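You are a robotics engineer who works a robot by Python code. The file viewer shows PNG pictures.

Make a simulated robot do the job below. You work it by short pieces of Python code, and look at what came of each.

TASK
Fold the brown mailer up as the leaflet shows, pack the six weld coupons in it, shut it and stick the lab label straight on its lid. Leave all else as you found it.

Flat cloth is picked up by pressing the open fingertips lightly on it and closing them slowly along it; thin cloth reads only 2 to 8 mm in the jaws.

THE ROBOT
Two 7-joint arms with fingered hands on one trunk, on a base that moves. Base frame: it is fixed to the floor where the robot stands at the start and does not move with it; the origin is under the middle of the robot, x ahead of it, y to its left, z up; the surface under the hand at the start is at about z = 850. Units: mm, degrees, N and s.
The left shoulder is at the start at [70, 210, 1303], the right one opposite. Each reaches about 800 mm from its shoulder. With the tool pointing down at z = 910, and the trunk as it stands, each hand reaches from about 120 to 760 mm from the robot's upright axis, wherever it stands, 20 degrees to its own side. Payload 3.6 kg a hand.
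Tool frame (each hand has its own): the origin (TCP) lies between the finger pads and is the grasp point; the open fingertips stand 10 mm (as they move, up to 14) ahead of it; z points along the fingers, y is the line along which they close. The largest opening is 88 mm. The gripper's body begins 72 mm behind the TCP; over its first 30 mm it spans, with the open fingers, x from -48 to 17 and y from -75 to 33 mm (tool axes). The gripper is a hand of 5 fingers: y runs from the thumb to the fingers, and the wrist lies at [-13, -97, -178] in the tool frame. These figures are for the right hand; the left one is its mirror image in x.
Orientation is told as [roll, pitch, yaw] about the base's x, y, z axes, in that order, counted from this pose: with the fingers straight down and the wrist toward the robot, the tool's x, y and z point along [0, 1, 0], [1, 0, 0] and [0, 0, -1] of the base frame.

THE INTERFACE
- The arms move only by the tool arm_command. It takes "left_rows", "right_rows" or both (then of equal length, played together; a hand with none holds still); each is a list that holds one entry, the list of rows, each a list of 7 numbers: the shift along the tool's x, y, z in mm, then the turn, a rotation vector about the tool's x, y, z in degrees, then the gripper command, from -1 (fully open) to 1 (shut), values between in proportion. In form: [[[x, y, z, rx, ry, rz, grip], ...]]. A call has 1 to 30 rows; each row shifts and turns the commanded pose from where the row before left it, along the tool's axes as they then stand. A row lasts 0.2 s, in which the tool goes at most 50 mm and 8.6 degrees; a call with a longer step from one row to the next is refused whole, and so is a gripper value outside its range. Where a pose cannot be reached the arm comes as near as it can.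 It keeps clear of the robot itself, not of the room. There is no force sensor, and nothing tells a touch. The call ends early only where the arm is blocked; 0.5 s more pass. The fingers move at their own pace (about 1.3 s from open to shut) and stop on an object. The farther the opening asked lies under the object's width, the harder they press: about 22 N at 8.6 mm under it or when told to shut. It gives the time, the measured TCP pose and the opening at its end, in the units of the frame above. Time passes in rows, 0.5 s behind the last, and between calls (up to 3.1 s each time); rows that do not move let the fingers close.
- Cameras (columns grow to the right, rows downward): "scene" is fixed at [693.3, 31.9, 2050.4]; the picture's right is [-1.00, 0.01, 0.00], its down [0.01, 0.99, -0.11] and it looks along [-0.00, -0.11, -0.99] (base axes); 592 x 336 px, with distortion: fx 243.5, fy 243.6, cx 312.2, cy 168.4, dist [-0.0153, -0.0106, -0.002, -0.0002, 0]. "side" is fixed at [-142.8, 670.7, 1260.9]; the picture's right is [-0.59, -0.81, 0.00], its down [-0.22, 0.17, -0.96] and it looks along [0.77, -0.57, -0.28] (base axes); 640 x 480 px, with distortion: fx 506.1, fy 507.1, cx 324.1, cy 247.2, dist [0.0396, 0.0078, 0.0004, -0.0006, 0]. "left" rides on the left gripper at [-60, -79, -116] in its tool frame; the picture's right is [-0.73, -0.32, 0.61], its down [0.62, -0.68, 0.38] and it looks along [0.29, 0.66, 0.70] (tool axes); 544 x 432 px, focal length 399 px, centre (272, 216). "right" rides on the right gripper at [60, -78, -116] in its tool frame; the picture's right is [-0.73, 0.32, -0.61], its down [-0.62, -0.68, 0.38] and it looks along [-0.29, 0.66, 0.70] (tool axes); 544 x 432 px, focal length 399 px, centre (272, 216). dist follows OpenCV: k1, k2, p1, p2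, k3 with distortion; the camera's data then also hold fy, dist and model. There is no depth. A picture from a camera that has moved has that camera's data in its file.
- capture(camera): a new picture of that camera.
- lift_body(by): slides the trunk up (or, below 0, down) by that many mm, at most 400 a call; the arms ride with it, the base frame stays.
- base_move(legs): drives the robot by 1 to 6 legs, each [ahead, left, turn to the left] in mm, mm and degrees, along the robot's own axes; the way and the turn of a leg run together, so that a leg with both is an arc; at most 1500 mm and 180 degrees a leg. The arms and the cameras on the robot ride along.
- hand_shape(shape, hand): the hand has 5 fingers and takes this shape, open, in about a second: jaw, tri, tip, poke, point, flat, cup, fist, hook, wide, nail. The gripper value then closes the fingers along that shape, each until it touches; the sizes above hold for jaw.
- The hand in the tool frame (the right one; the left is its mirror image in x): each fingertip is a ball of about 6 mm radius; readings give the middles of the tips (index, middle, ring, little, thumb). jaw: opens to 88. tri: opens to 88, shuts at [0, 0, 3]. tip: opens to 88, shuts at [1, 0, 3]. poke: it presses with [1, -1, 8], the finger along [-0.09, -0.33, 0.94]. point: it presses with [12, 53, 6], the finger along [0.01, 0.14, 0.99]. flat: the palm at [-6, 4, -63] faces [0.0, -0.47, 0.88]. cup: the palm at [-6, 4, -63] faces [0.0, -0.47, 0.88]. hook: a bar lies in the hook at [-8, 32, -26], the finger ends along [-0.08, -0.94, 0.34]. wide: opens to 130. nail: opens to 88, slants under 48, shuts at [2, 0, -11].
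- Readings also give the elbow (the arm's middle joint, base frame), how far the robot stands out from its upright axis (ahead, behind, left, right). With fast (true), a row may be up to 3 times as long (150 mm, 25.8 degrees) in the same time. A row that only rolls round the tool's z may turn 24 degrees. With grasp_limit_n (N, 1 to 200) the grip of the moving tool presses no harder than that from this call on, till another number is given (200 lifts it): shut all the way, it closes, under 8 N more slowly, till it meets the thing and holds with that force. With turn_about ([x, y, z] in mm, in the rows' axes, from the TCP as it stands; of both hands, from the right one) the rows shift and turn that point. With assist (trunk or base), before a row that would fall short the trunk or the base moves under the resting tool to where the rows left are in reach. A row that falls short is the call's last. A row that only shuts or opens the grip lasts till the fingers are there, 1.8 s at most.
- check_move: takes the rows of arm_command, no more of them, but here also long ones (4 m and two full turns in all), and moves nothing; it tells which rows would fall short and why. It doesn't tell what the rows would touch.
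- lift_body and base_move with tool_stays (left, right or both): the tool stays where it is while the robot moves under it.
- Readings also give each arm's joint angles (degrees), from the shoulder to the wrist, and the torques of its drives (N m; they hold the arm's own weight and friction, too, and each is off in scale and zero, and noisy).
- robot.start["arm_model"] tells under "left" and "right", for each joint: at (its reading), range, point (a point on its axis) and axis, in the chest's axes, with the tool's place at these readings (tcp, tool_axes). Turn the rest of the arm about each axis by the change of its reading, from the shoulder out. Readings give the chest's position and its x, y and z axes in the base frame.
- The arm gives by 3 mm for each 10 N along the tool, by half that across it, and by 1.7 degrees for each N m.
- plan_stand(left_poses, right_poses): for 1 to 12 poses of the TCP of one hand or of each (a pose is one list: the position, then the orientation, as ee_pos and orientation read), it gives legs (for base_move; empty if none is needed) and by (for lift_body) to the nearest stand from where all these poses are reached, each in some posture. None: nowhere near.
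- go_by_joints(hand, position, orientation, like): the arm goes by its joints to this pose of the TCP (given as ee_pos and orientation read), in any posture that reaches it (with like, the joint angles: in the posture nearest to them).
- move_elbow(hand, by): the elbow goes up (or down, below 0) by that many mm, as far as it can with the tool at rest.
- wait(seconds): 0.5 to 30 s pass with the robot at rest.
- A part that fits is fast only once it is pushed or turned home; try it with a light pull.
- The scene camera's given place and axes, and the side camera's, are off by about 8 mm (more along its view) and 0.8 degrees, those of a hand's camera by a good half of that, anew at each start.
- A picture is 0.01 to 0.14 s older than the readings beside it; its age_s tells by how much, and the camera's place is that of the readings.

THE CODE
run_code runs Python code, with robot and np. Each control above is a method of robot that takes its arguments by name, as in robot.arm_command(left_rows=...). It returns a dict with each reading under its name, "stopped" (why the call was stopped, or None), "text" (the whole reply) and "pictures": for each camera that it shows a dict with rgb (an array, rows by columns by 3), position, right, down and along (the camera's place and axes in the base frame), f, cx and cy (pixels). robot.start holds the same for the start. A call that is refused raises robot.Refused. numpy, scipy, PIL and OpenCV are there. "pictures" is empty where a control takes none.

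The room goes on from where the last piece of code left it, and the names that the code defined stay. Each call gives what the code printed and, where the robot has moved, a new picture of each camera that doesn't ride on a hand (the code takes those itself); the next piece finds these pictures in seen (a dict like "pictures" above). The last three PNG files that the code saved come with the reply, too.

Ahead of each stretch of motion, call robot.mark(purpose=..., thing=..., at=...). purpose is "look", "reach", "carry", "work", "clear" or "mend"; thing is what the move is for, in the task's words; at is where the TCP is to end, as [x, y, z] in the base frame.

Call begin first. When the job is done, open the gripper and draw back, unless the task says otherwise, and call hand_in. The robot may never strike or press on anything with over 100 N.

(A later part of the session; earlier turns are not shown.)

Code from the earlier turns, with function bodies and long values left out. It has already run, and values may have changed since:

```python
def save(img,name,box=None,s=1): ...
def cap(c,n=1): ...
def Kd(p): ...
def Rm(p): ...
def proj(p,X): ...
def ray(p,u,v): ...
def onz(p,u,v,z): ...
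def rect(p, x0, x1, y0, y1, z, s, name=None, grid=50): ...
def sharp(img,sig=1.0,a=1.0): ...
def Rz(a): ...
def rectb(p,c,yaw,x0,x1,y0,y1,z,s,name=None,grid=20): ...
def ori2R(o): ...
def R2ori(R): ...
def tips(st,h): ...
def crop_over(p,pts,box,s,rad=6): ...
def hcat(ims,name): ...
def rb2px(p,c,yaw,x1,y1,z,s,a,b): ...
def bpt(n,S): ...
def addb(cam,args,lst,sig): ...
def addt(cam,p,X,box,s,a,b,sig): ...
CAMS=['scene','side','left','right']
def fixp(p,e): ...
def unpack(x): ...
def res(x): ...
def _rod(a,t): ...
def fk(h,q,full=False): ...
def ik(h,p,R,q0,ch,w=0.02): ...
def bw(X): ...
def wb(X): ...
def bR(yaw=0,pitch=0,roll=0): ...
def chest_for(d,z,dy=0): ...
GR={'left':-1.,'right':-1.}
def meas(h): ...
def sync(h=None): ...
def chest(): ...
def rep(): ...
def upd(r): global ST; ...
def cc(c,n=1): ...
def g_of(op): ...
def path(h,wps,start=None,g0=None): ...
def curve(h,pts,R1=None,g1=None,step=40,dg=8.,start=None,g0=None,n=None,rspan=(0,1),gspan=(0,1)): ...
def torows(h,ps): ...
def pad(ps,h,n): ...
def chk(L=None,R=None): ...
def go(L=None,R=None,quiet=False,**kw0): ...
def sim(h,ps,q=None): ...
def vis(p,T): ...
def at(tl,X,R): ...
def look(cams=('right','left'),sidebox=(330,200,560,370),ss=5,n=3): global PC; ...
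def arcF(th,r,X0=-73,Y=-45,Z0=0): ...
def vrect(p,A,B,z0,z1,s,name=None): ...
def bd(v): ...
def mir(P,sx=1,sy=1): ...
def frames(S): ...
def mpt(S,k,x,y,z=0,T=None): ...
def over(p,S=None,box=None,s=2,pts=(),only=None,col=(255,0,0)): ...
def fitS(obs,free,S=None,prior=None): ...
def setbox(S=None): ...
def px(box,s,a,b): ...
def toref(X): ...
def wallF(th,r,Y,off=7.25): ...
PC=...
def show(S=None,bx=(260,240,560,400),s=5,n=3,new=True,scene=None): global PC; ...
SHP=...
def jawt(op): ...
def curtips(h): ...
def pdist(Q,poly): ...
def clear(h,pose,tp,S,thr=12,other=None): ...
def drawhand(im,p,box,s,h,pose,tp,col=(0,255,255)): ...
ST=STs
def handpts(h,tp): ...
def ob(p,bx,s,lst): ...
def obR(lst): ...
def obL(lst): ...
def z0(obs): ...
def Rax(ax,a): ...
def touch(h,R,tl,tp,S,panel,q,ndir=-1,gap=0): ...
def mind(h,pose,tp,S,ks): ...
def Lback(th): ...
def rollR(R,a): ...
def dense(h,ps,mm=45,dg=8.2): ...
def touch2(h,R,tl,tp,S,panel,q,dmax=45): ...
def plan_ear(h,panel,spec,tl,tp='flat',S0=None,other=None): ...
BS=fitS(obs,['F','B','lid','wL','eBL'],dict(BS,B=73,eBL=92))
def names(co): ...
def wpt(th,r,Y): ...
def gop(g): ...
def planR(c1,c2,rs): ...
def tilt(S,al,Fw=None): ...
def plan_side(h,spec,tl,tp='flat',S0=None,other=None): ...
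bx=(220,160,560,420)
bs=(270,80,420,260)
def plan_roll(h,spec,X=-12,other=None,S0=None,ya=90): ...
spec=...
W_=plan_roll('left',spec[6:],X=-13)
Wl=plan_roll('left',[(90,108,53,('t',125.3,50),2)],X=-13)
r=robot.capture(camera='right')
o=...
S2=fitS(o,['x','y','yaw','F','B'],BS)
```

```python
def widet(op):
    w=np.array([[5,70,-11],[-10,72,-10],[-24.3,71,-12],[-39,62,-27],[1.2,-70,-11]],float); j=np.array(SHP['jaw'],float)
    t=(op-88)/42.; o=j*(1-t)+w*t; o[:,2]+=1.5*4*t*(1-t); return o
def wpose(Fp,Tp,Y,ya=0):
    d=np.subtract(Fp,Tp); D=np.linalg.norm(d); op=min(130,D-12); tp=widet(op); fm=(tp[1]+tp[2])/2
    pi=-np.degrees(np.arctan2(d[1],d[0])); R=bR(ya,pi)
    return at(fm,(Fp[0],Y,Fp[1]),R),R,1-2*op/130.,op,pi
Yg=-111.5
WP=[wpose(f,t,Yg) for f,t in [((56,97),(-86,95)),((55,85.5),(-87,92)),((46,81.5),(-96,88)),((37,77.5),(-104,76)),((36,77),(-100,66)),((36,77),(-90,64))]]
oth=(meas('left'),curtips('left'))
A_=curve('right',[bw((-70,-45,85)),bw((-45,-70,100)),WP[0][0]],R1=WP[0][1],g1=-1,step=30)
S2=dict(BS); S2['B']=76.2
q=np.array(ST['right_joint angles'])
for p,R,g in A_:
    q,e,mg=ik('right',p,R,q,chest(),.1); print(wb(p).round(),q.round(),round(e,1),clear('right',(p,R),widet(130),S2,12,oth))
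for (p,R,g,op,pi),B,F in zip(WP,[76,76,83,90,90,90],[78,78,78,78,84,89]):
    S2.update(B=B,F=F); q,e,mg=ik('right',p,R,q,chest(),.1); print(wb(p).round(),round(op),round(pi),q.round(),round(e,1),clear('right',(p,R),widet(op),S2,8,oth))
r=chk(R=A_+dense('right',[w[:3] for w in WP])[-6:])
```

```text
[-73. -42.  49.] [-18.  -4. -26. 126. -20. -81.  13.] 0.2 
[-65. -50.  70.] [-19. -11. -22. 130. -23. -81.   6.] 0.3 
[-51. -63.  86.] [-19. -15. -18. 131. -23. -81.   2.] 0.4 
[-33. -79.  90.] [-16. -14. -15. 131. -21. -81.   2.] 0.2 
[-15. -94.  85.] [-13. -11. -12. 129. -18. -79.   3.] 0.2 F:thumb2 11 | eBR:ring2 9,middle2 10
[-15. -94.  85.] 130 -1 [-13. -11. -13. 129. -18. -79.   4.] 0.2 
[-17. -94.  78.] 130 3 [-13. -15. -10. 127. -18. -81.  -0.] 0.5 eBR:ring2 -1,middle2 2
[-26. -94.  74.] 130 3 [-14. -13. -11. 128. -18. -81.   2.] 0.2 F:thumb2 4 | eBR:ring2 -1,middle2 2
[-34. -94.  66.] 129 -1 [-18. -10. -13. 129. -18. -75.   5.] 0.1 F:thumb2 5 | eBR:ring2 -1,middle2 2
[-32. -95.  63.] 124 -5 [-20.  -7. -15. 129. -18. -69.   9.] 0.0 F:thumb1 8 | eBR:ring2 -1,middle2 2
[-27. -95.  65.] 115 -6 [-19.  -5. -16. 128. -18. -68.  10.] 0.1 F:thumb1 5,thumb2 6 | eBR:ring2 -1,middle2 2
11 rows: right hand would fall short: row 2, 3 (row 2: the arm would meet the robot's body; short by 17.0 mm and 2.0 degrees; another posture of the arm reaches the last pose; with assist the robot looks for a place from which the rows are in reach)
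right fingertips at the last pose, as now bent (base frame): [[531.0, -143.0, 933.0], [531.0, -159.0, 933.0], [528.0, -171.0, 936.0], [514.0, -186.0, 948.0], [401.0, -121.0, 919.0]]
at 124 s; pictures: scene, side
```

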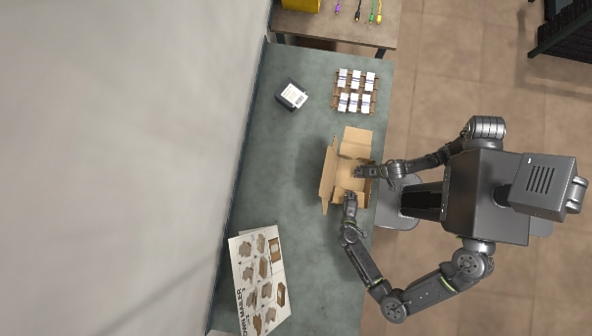

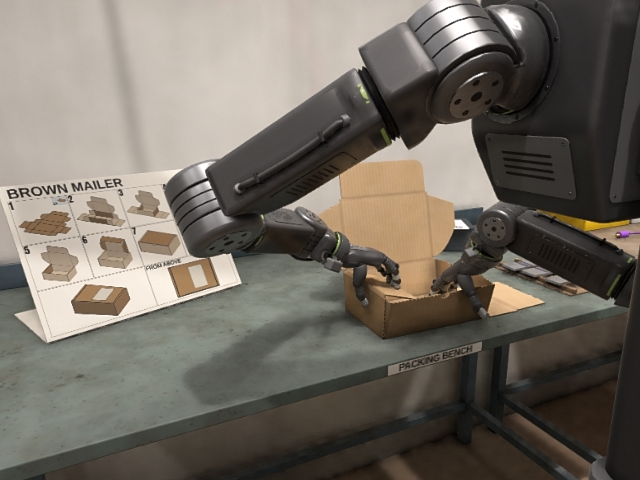

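```python
robot.mark(purpose='mend',thing='front and back walls of the mailer',at=list(WP[0][0]))
upd(robot.lift_body(by=55,tool_stays='both')); print(ST['text'][:300]); rep(); print(ST['right_fingertips'],ST['right_opening'])
print(wb(tips(ST,'left')).round())
```

```text
t: 125.9
left_ee_pos: [518.8, 49.5, 914.9]
left_orientation: [0.2, -20.2, -101.9]
left_opening: 56.2
left_shape: jaw
left_fingertips: [[-5.0, 34.1, 2.5], [9.0, 33.3, 3.4], [23.5, 34.8, -0.3], [35.6, 36.1, -11.6], [0.1, -36.4, 1.4]]
left_joint angles: [36.9, 44.3, -72.8, 89.4, 116.4, -41.1, -85.6]
le
left box [-12.8  94.4  64.4] ori [  0.2 -20.2 -90.3] open 56.2 err [ 1.1 -0.1  0.6] [-0.2 -0.2  0.4] q [ 37.  44. -73.  89. 116. -41. -86.]
right box [-77.7 -41.6  27.3] ori [-0.7  7.   7.9] open 129.6 err [ 0.1 -3.4  2.3] [0.3 0.  0. ] q [-18.   1. -27. 114. -17. -69.  20.]
t 125.9 stopped None
[[4.8, 69.6, -12.6], [-9.7, 70.8, -11.0], [-22.5, 71.1, -14.3], [-38.1, 63.8, -29.6], [-0.3, -70.6, -13.0]] 129.6
[[-18.  62.  74.]
 [ -4.  62.  73.]
 [ 11.  62.  77.]
 [ 23.  64.  88.]
 [-12. 128.  51.]]
at 126 s; pictures: scene, side
```

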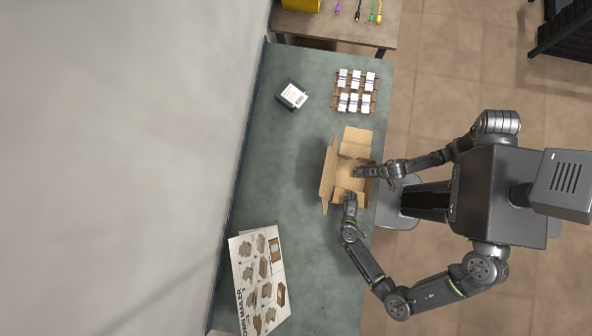

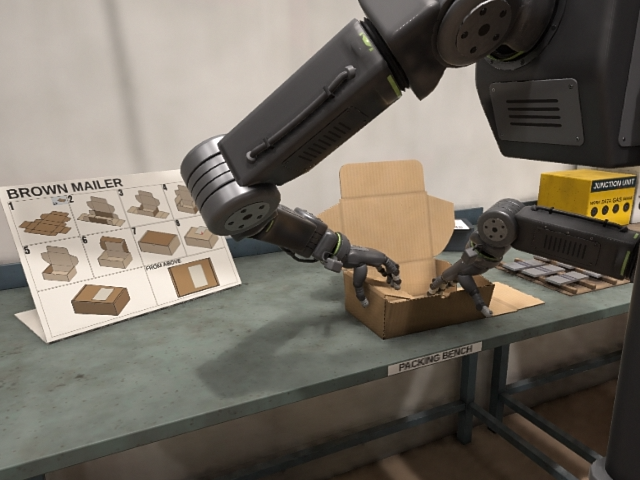

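```python
def widet(op):
    w=np.array([[4.8,69.6,-12.6],[-9.7,70.8,-11],[-22.8,71.1,-14],[-38.1,63.8,-29.6],[0,-70.6,-13]],float); j=np.array(SHP['jaw'],float)
    t=(op-88)/42.; o=j*(1-t)+w*t; o[:,2]+=1.5*4*t*(1-t); return o
WP=[wpose(f,t,Yg) for f,t in [((56,96),(-86,95)),((55,85.5),(-87,92)),((46,81.5),(-96,88)),((37,77.5),(-104,76)),((36,77),(-100,66)),((36,77),(-90,64))]]
A_=curve('right',[bw((-72,-47,85)),bw((-45,-72,98)),WP[0][0]],R1=WP[0][1],g1=-1,step=30)
r=chk(R=A_+[w[:3] for w in WP[1:]])
if 'every row' in r['text']:
    go(R=A_); print(wb(tips(ST,'right')).round(1))
    show(BS,bx=(380,200,560,340),s=8,scene=(320,130,400,220))
```

```text
10 rows: every row is in reach
right fingertips at the last pose, as now bent (base frame): [[535.0, -145.0, 936.0], [533.0, -159.0, 935.0], [530.0, -173.0, 938.0], [519.0, -186.0, 953.0], [397.0, -122.0, 923.0]]
left box [-14.   94.1  64.8] ori [  0.2 -20.1 -90.4] open 59.2 err [-0.2 -0.3  1. ] [-0.1 -0.2  0.3] q [ 37.  44. -73.  90. 116. -41. -86.]
right box [-13.1 -97.4  87.7] ori [ 0.2 -0.1 -0. ] open 129.6 err [ 1.8 -2.1  4.7] [ 0.2  0.3 -0. ] q [-12.   4. -20. 121. -13. -73.  21.]
t 127.6 stopped None
[[  56.5  -92.7  100.4]
 [  57.7 -107.1   98.8]
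 [  58.  -120.   102. ]
 [  50.7 -135.6  117.3]
 [ -83.7  -97.6  100.6]]
at 128 s; pictures: scene, side, a.png, b.png, c.png
```

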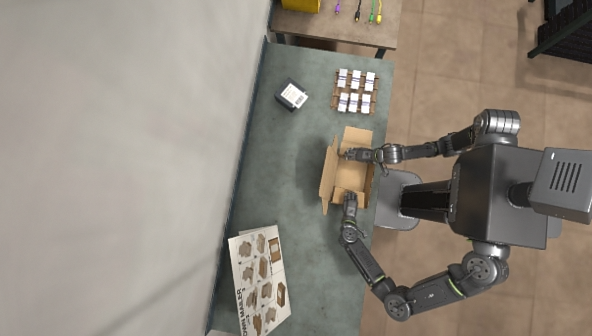

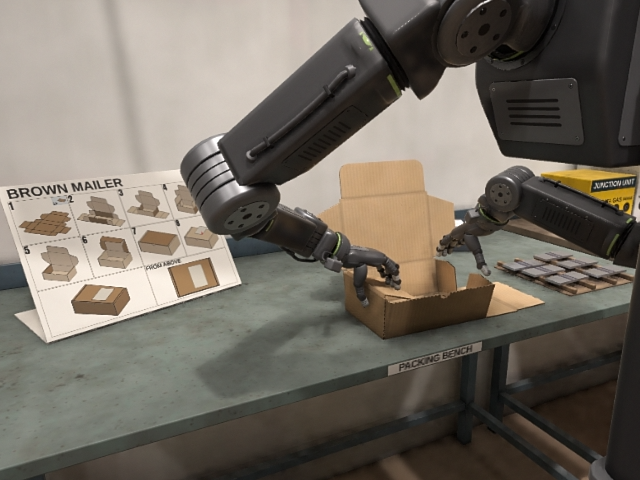

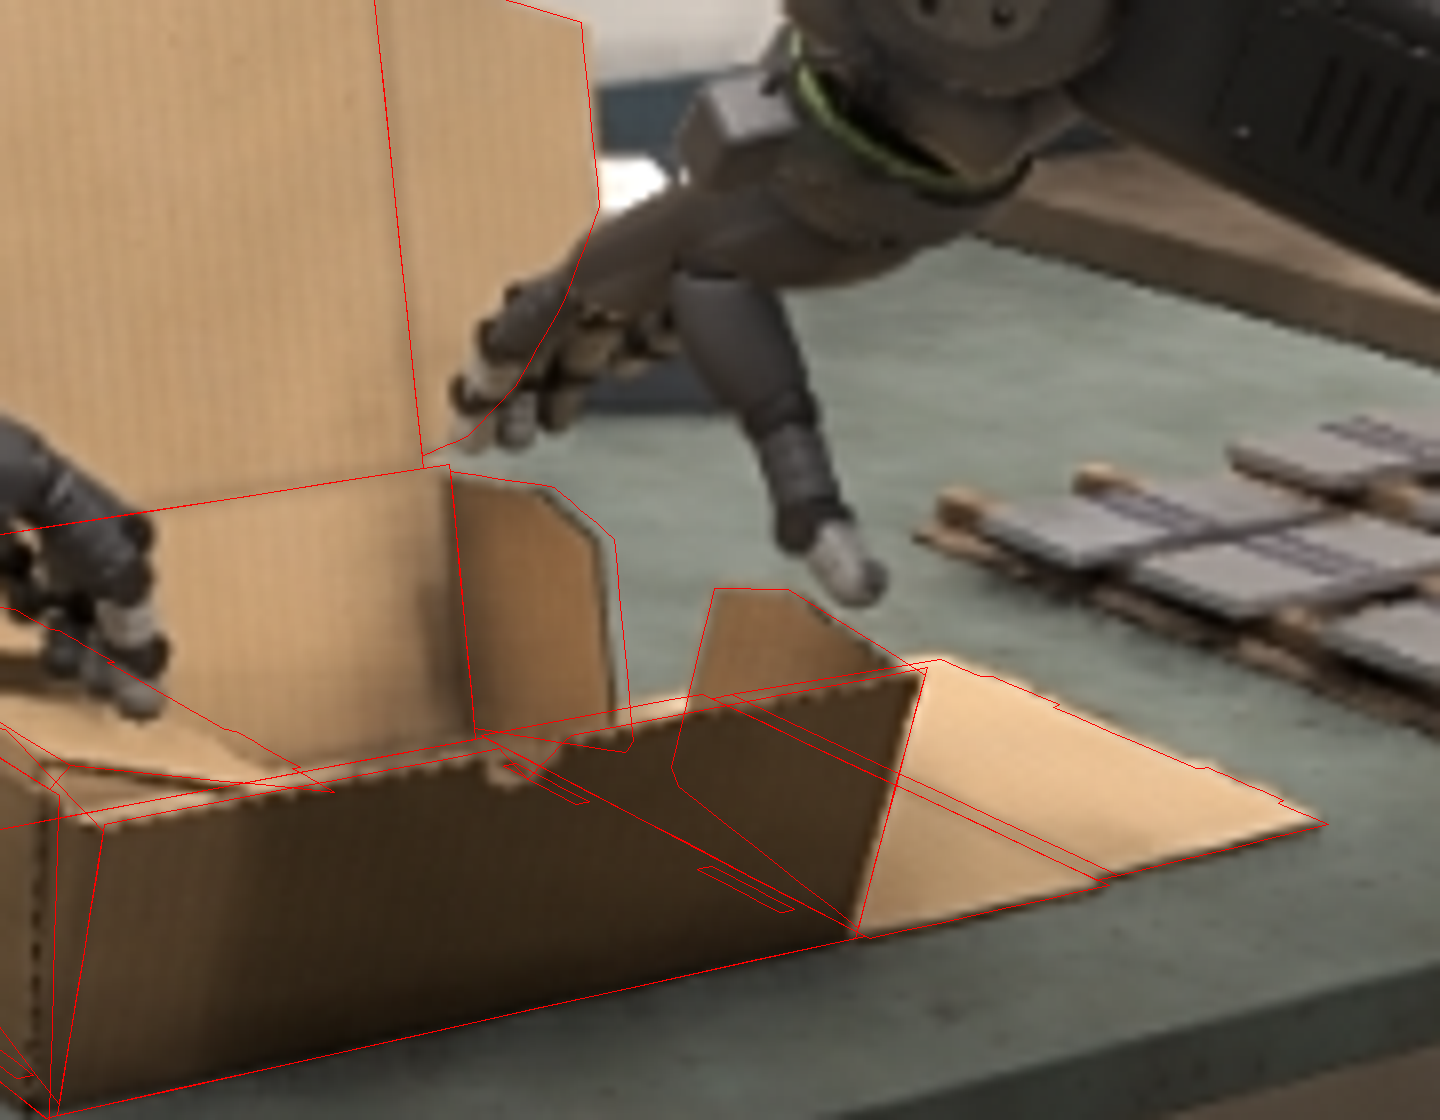

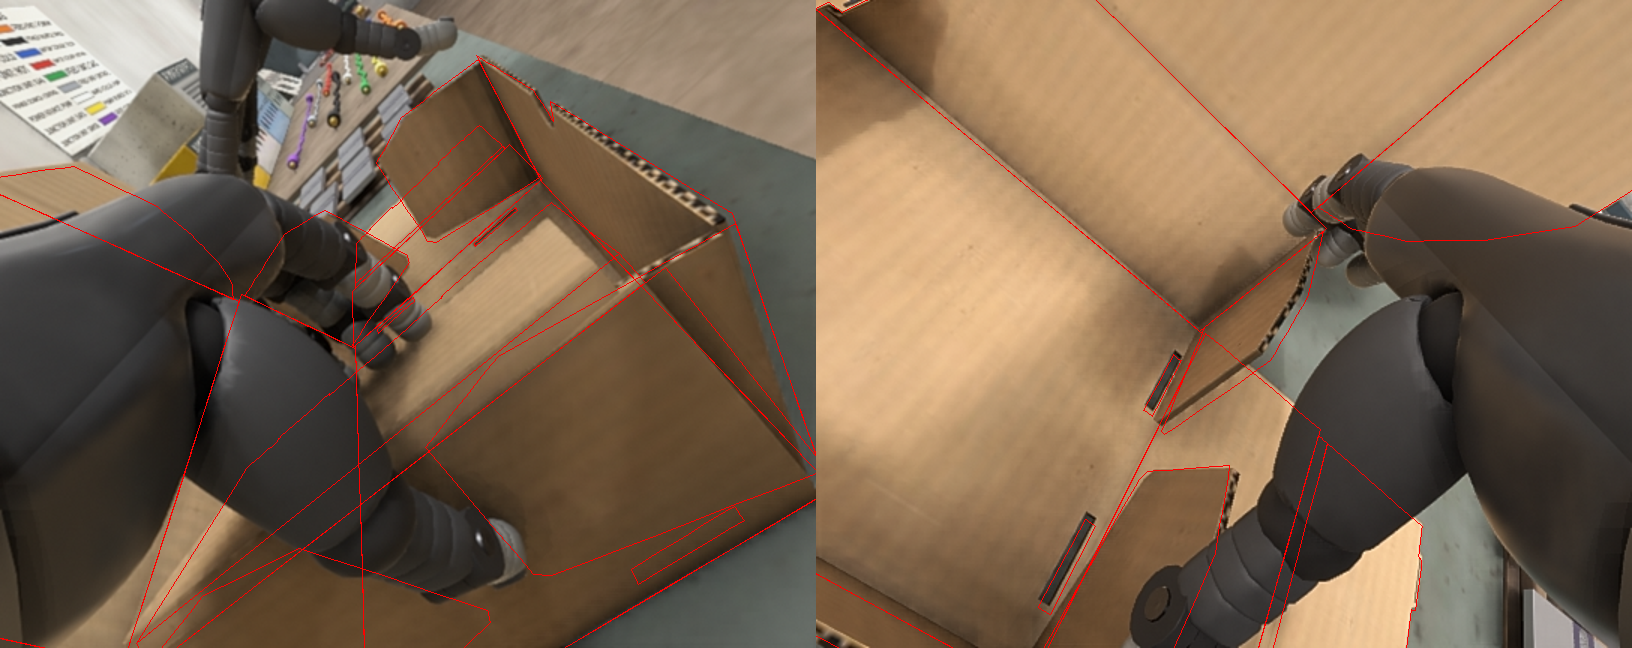

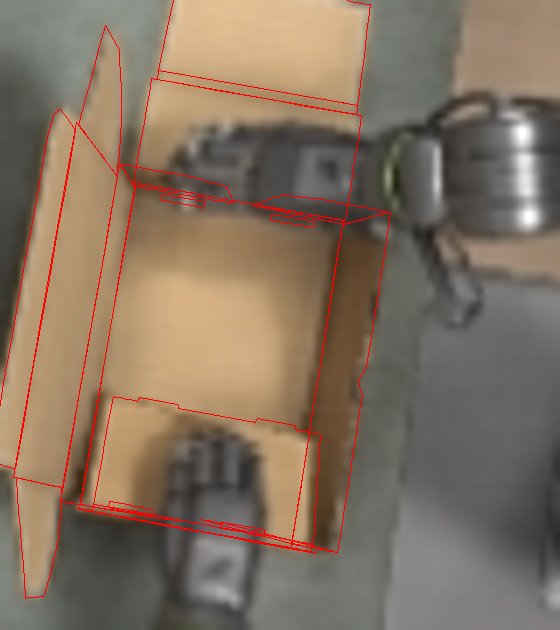

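```python
def wpose(Fp,Tp,Y,ro=0,off=(0,0,0)):
    d=np.subtract(Fp,Tp); D=np.linalg.norm(d); op=min(130,D-12); tp=widet(op); fm=(tp[1]+tp[2])/2
    pi=-np.degrees(np.arctan2(d[1],d[0])); R=bR(0,pi,ro)
    return at(fm,np.array((Fp[0],Y,Fp[1]))-off,R),R,1-2*op/130.,op,pi
off=np.array([1.5,-2.1,4.2])
WP=[wpose(f,t,-111.5,7,off) for f,t in [((56,85),(-86,90)),((47,80.5),(-95,86)),((37,76),(-104,74)),((36,75.5),(-98,64)),((36,75.5),(-88,63))]]
Rall=path('right',[(*w[:3],n) for w,n in zip(WP,(-2,-1,-1,-1,-2))])
r=chk(R=Rall)
if 'every row' in r['text']:
    go(R=Rall); print(wb(tips(ST,'right')).round(1))
    BS.update(B=90,F=88,eBR=95)
    show(BS,bx=(340,160,560,350),s=6,scene=(300,110,400,220))
```

```text
7 rows: every row is in reach
right fingertips at the last pose, as now bent (base frame): [[535.0, -144.0, 934.0], [533.0, -158.0, 931.0], [530.0, -172.0, 932.0], [519.0, -187.0, 946.0], [396.0, -121.0, 920.0]]
left box [-13.2  93.7  64.8] ori [  0.2 -20.1 -90.4] open 57.2 err [ 0.6 -0.8  1. ] [-0.1 -0.2  0.3] q [ 37.  44. -73.  89. 116. -41. -86.]
right box [-28.5 -95.8  66.7] ori [ 7.6 -4.8  0.1] open 126.9 err [-1.3 -3.1  4.9] [0.6 1.  0.1] q [-17.  13. -22. 120.  -8. -60.  31.]
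t 129.6 stopped None
[[  37.   -93.1   82.4]
 [  38.8 -105.7   81.2]
 [  36.7 -119.2   78.3]
 [  30.1 -136.8   95.1]
 [ -99.6  -96.5   72.7]]
at 130 s; pictures: scene, side, a.png, b.png, c.png
```

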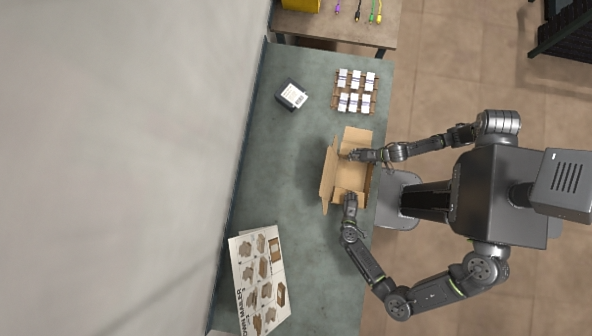

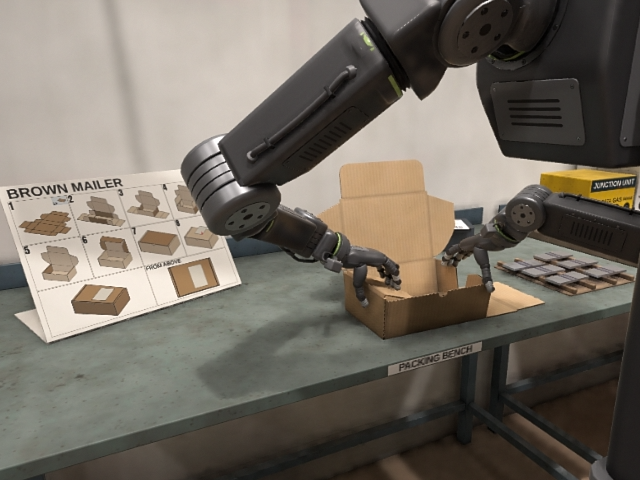

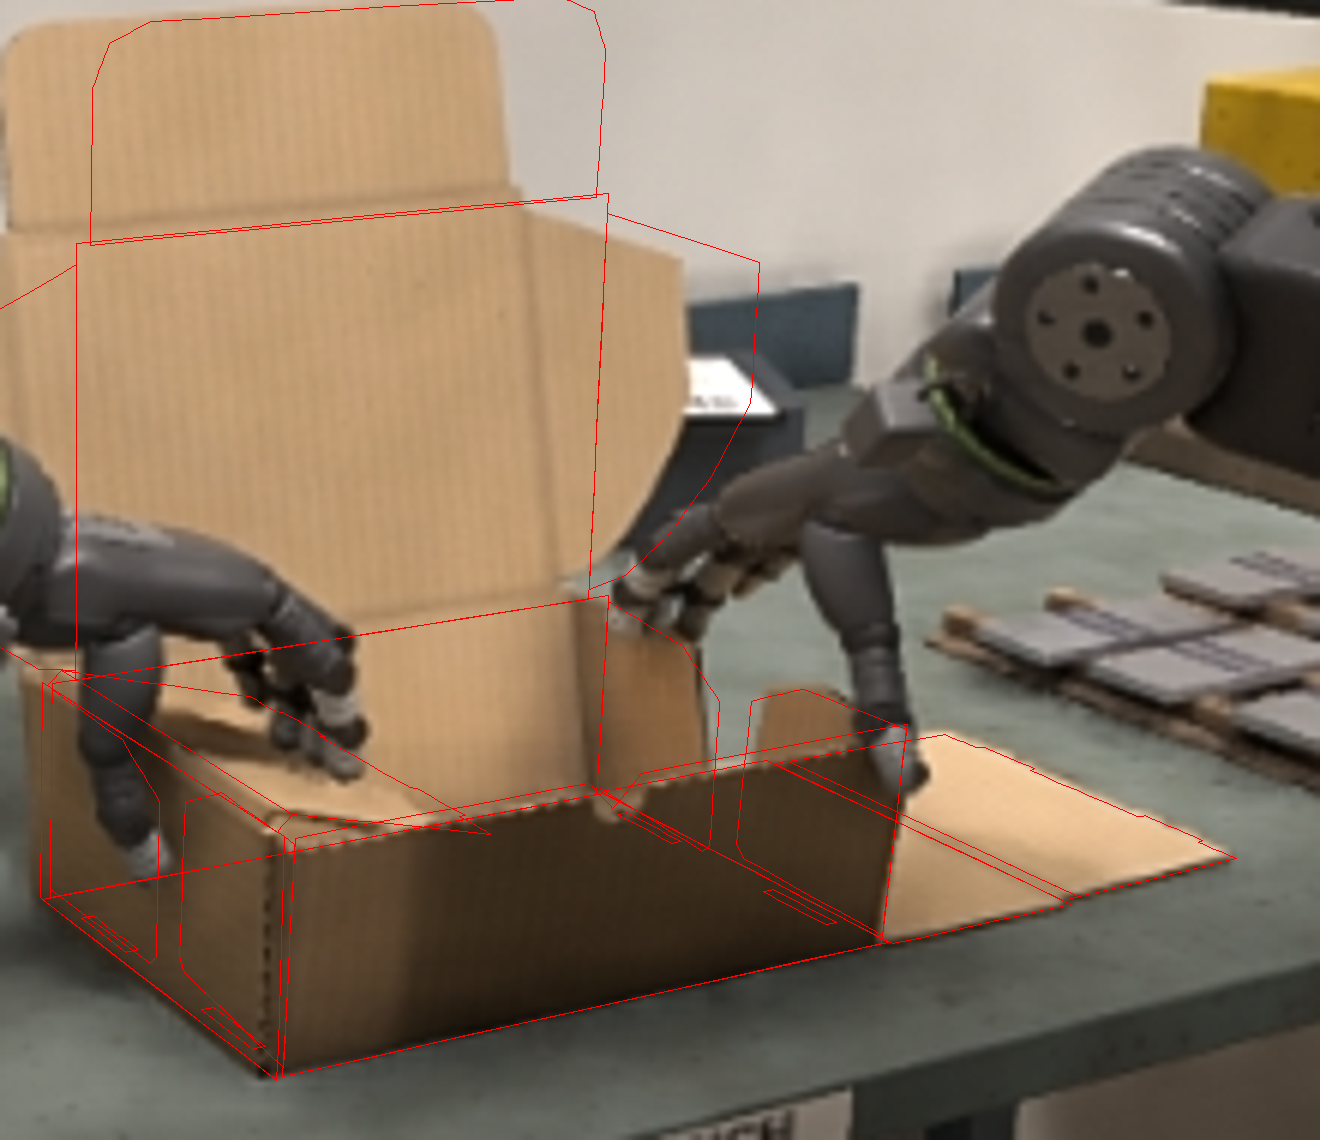

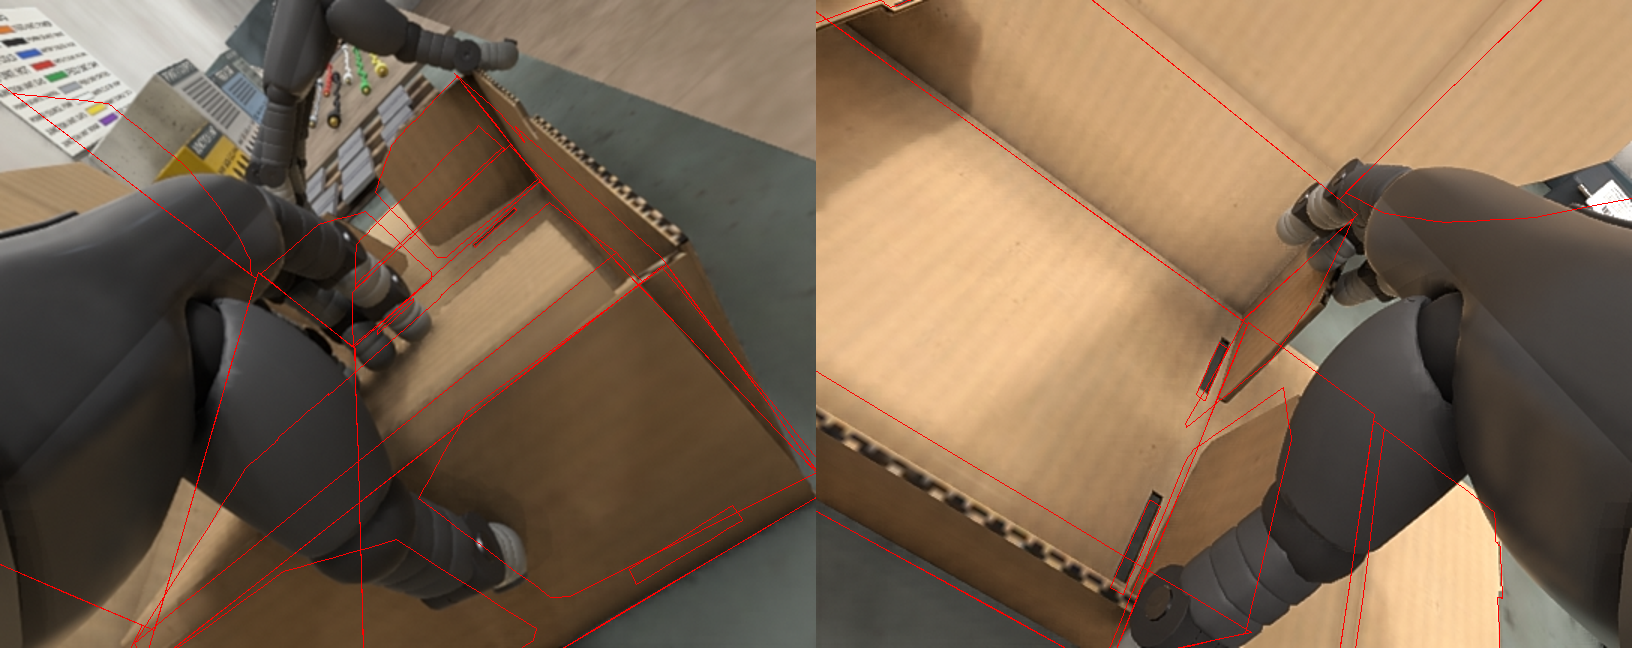

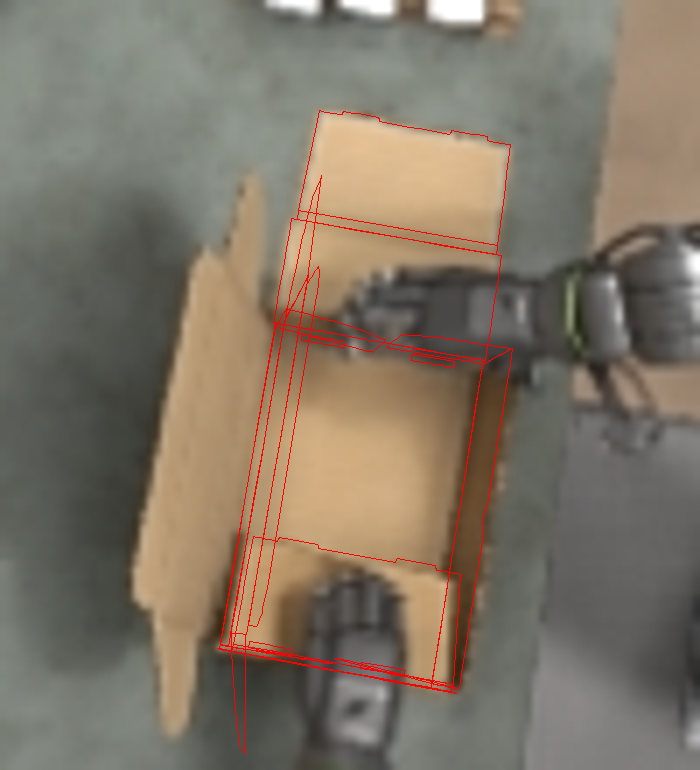

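```python
print(ST['right_fingertips'],GR['right'],ST['left_fingertips'],ST['left_opening'])
BS.update(B=76.2,F=84,eBR=93)
PC={c:cc(c,4) for c in CAMS}
pts=list(tips(ST,'right'))+list(tips(ST,'left'))
over(PC['side'],BS,box=(335,225,515,345),s=8,pts=pts).save('a.png')
hcat([over(PC['left'],BS,s=1.5,pts=pts,only=['base']),over(PC['right'],BS,s=1.5,pts=pts)],'b.png')
over(PC['side'],BS,box=(335,250,425,345),s=12,only=['tuck']).save('c.png')
print(ST['text'])
```

```text
[[4.0, 66.6, -9.7], [-8.7, 68.3, -10.1], [-22.4, 65.9, -9.2], [-37.6, 60.7, -28.6], [1.0, -70.4, -11.9]] -0.7327453507052051 [[-5.0, 34.1, 2.5], [8.6, 34.0, 2.8], [23.8, 31.2, 0.1], [36.3, 30.8, -9.5], [0.0, -35.7, 2.3]] 57.2
t: 129.6
left_ee_pos: [518.2, 48.9, 915.3]
left_orientation: [0.2, -20.1, -102.0]
left_opening: 57.2
left_shape: jaw
left_fingertips: [[-5.0, 34.1, 2.5], [8.6, 34.0, 2.8], [23.8, 31.2, 0.1], [36.3, 30.8, -9.5], [0.0, -35.7, 2.3]]
left_joint angles: [36.9, 44.3, -72.8, 89.2, 116.4, -41.3, -85.7]
left_joint torques: [9.78, 4.42, 4.07, 1.45, 0.31, -0.14, 0.14]
left_elbow: [398.9, 401.7, 1173.8]
right_ee_pos: [465.3, -133.7, 917.2]
right_orientation: [7.6, -4.8, -11.5]
right_opening: 126.9
right_shape: wide
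right_fingertips: [[4.0, 66.6, -9.7], [-8.7, 68.3, -10.1], [-22.4, 65.9, -9.2], [-37.6, 60.7, -28.6], [1.0, -70.4, -11.9]]
right_joint angles: [-16.9, 12.8, -21.6, 120.5, -8.4, -59.7, 31.2]
right_joint torques: [1.13, 0.68, 0.95, 3.03, -0.45, 0.47, -0.12]
right_elbow: [64.2, -221.1, 1063.3]
right joints allow a turn about the tool's z of: [30.0, -300.0]
trunk travel left (down, up): [-893.0, 47.0]
robot x, y, heading: [106.4, 47.4, -10.4]
stands out: [466.0, 267.0, 479.0, 331.0]
chest position: [107.3, 46.4, 1356.5]
chest axes: [[0.9835, -0.1811, -0.0002], [0.1811, 0.9835, -0.0007], [0.0003, 0.0006, 1.0]]
at 130 s; pictures: a.png, b.png, c.png
```

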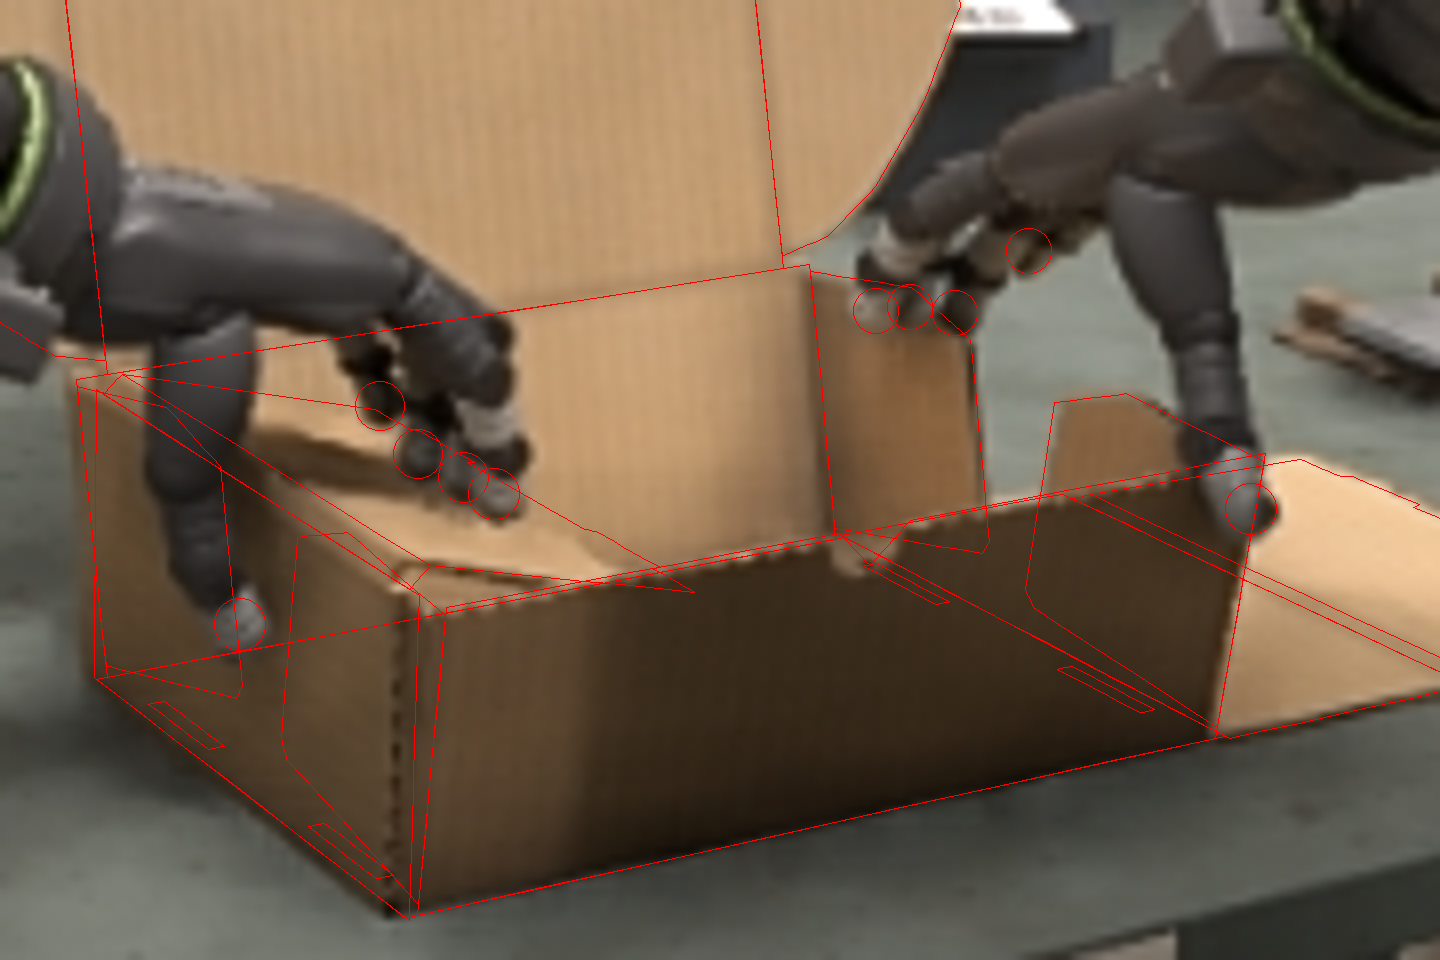

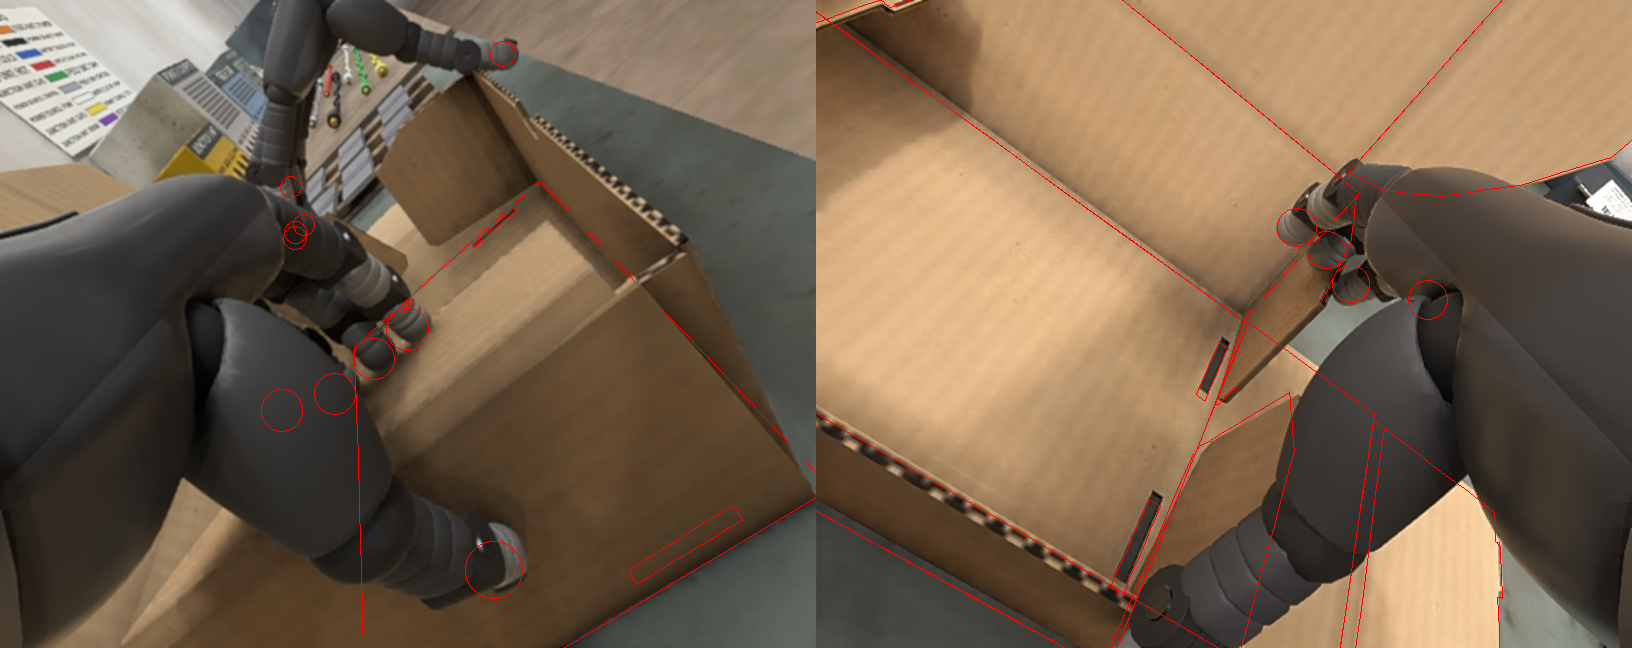

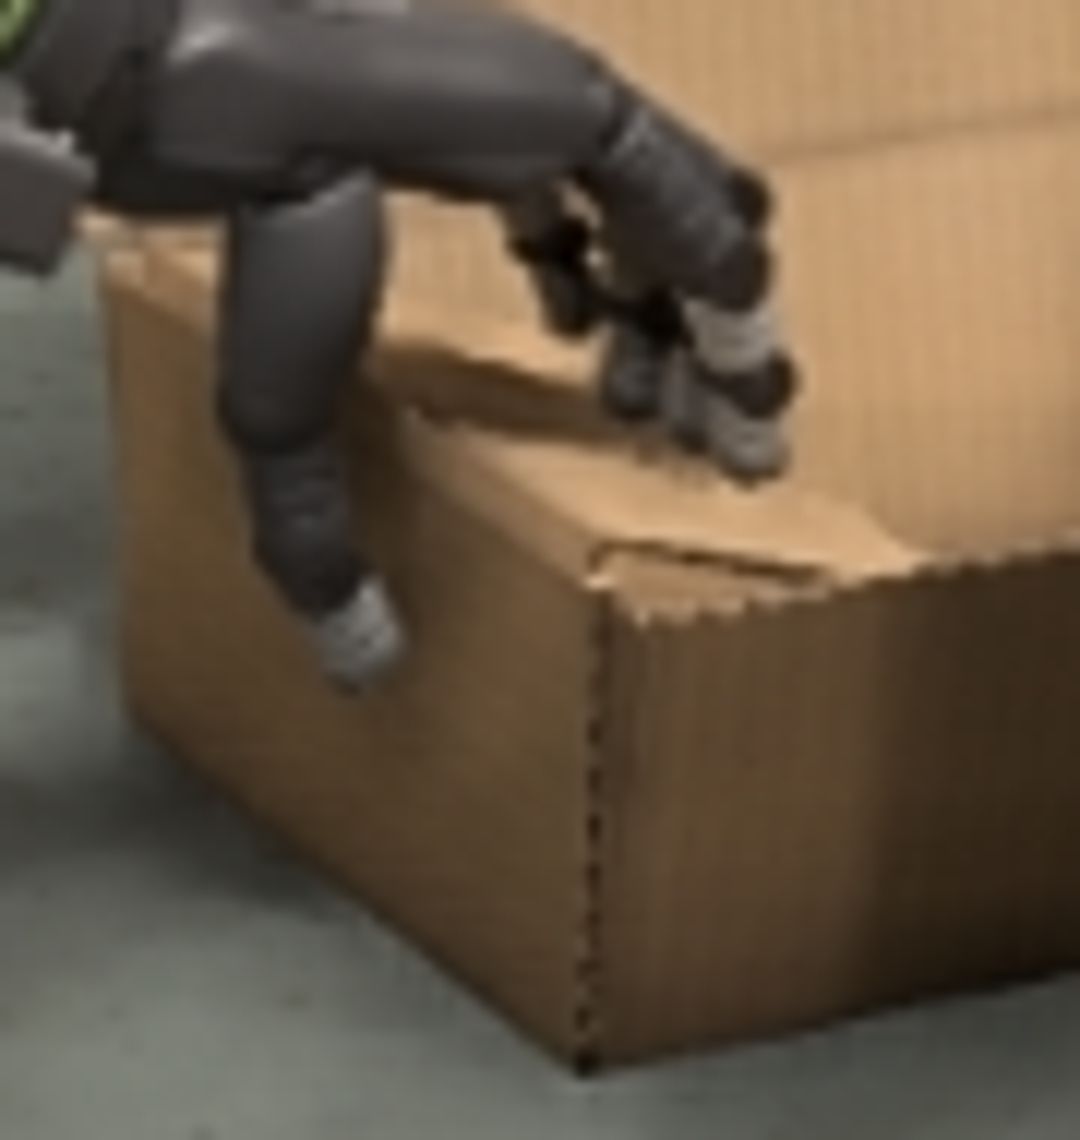

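```python
Wl=plan_roll('left',[(90,86,54,('t',123.5,56),2)],X=-13)
off=np.array([0,-2.8,4.2])
WP=[wpose(f,t,-112,7,off) for f,t in [((27,74.5),(-109,50)),((21,71.5),(-100,46)),((21,71.5),(-85,47))]]
Rall=pad([],'right',2)+path('right',[(*w[:3],n) for w,n in zip(WP,(-2,-2,-2))])
Rall=Rall+[Rall[-1]]*2
print([round(w[3]) for w in WP],[round(w[4]) for w in WP])
Lall=path('left',Wl)
r=chk(L=Lall,R=Rall)
if 'every row' in r['text']:
    robot.mark(purpose='mend',thing='front and back walls of the mailer',at=list(WP[-1][0]))
    go(L=Lall,R=Rall,grasp_limit_n=8); print(wb(tips(ST,'right')).round(1)); print(wb(tips(ST,'left')).round(1))
    BS.update(B=90,F=90,sL=43,iL=43)
    show(BS,bx=(340,160,560,350),s=6,scene=(300,110,400,220))
```

```text
90 86 Pf [60. 95.] Pt [124.  56.] pitch -32 op 63 [ 27.  42. -59.  84. 126. -50. -98.] 0.0 oL:thumb2 -1 | iL:middle2 -1,index2 -1,ring2 2
[126, 112, 97] [-10, -12, -13]
10 rows: every row is in reach
left fingertips at the last pose, as now bent (base frame): [[507.0, 19.0, 943.0], [521.0, 16.0, 943.0], [536.0, 17.0, 944.0], [549.0, 20.0, 953.0], [524.0, 76.0, 907.0]]
right fingertips at the last pose, as now bent (base frame): [[524.0, -142.0, 934.0], [524.0, -156.0, 933.0], [519.0, -169.0, 930.0], [507.0, -184.0, 945.0], [392.0, -120.0, 905.0]]
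left box [-14.8  93.2  77.9] ori [  0.4 -31.9 -89.9] open 61.0 err [-1.8  0.4  0.5] [-0.2 -0.3  0.3] q [  29.   43.  -63.   84.  130.  -48. -101.]
right box [-37.5 -95.6  67.9] ori [  7.1 -10.8   0.4] open 123.3 err [-5.2 -2.4 11.4] [0.1 2.2 0.4] q [-22.  13. -22. 121. -14. -51.  33.]
t 132.2 stopped None
[[  25.7  -91.1   89.7]
 [  27.5 -105.2   88.1]
 [  25.5 -119.4   85.3]
 [  18.1 -135.8  101.9]
 [-106.9  -95.    64.6]]
[[-19.7  59.5  94.7]
 [ -6.1  60.1  95.3]
 [  8.4  64.1  95.7]
 [ 21.3  69.9 104.7]
 [-14.7 124.7  56.1]]
at 138 s; pictures: scene, side, a.png, b.png, c.png
```

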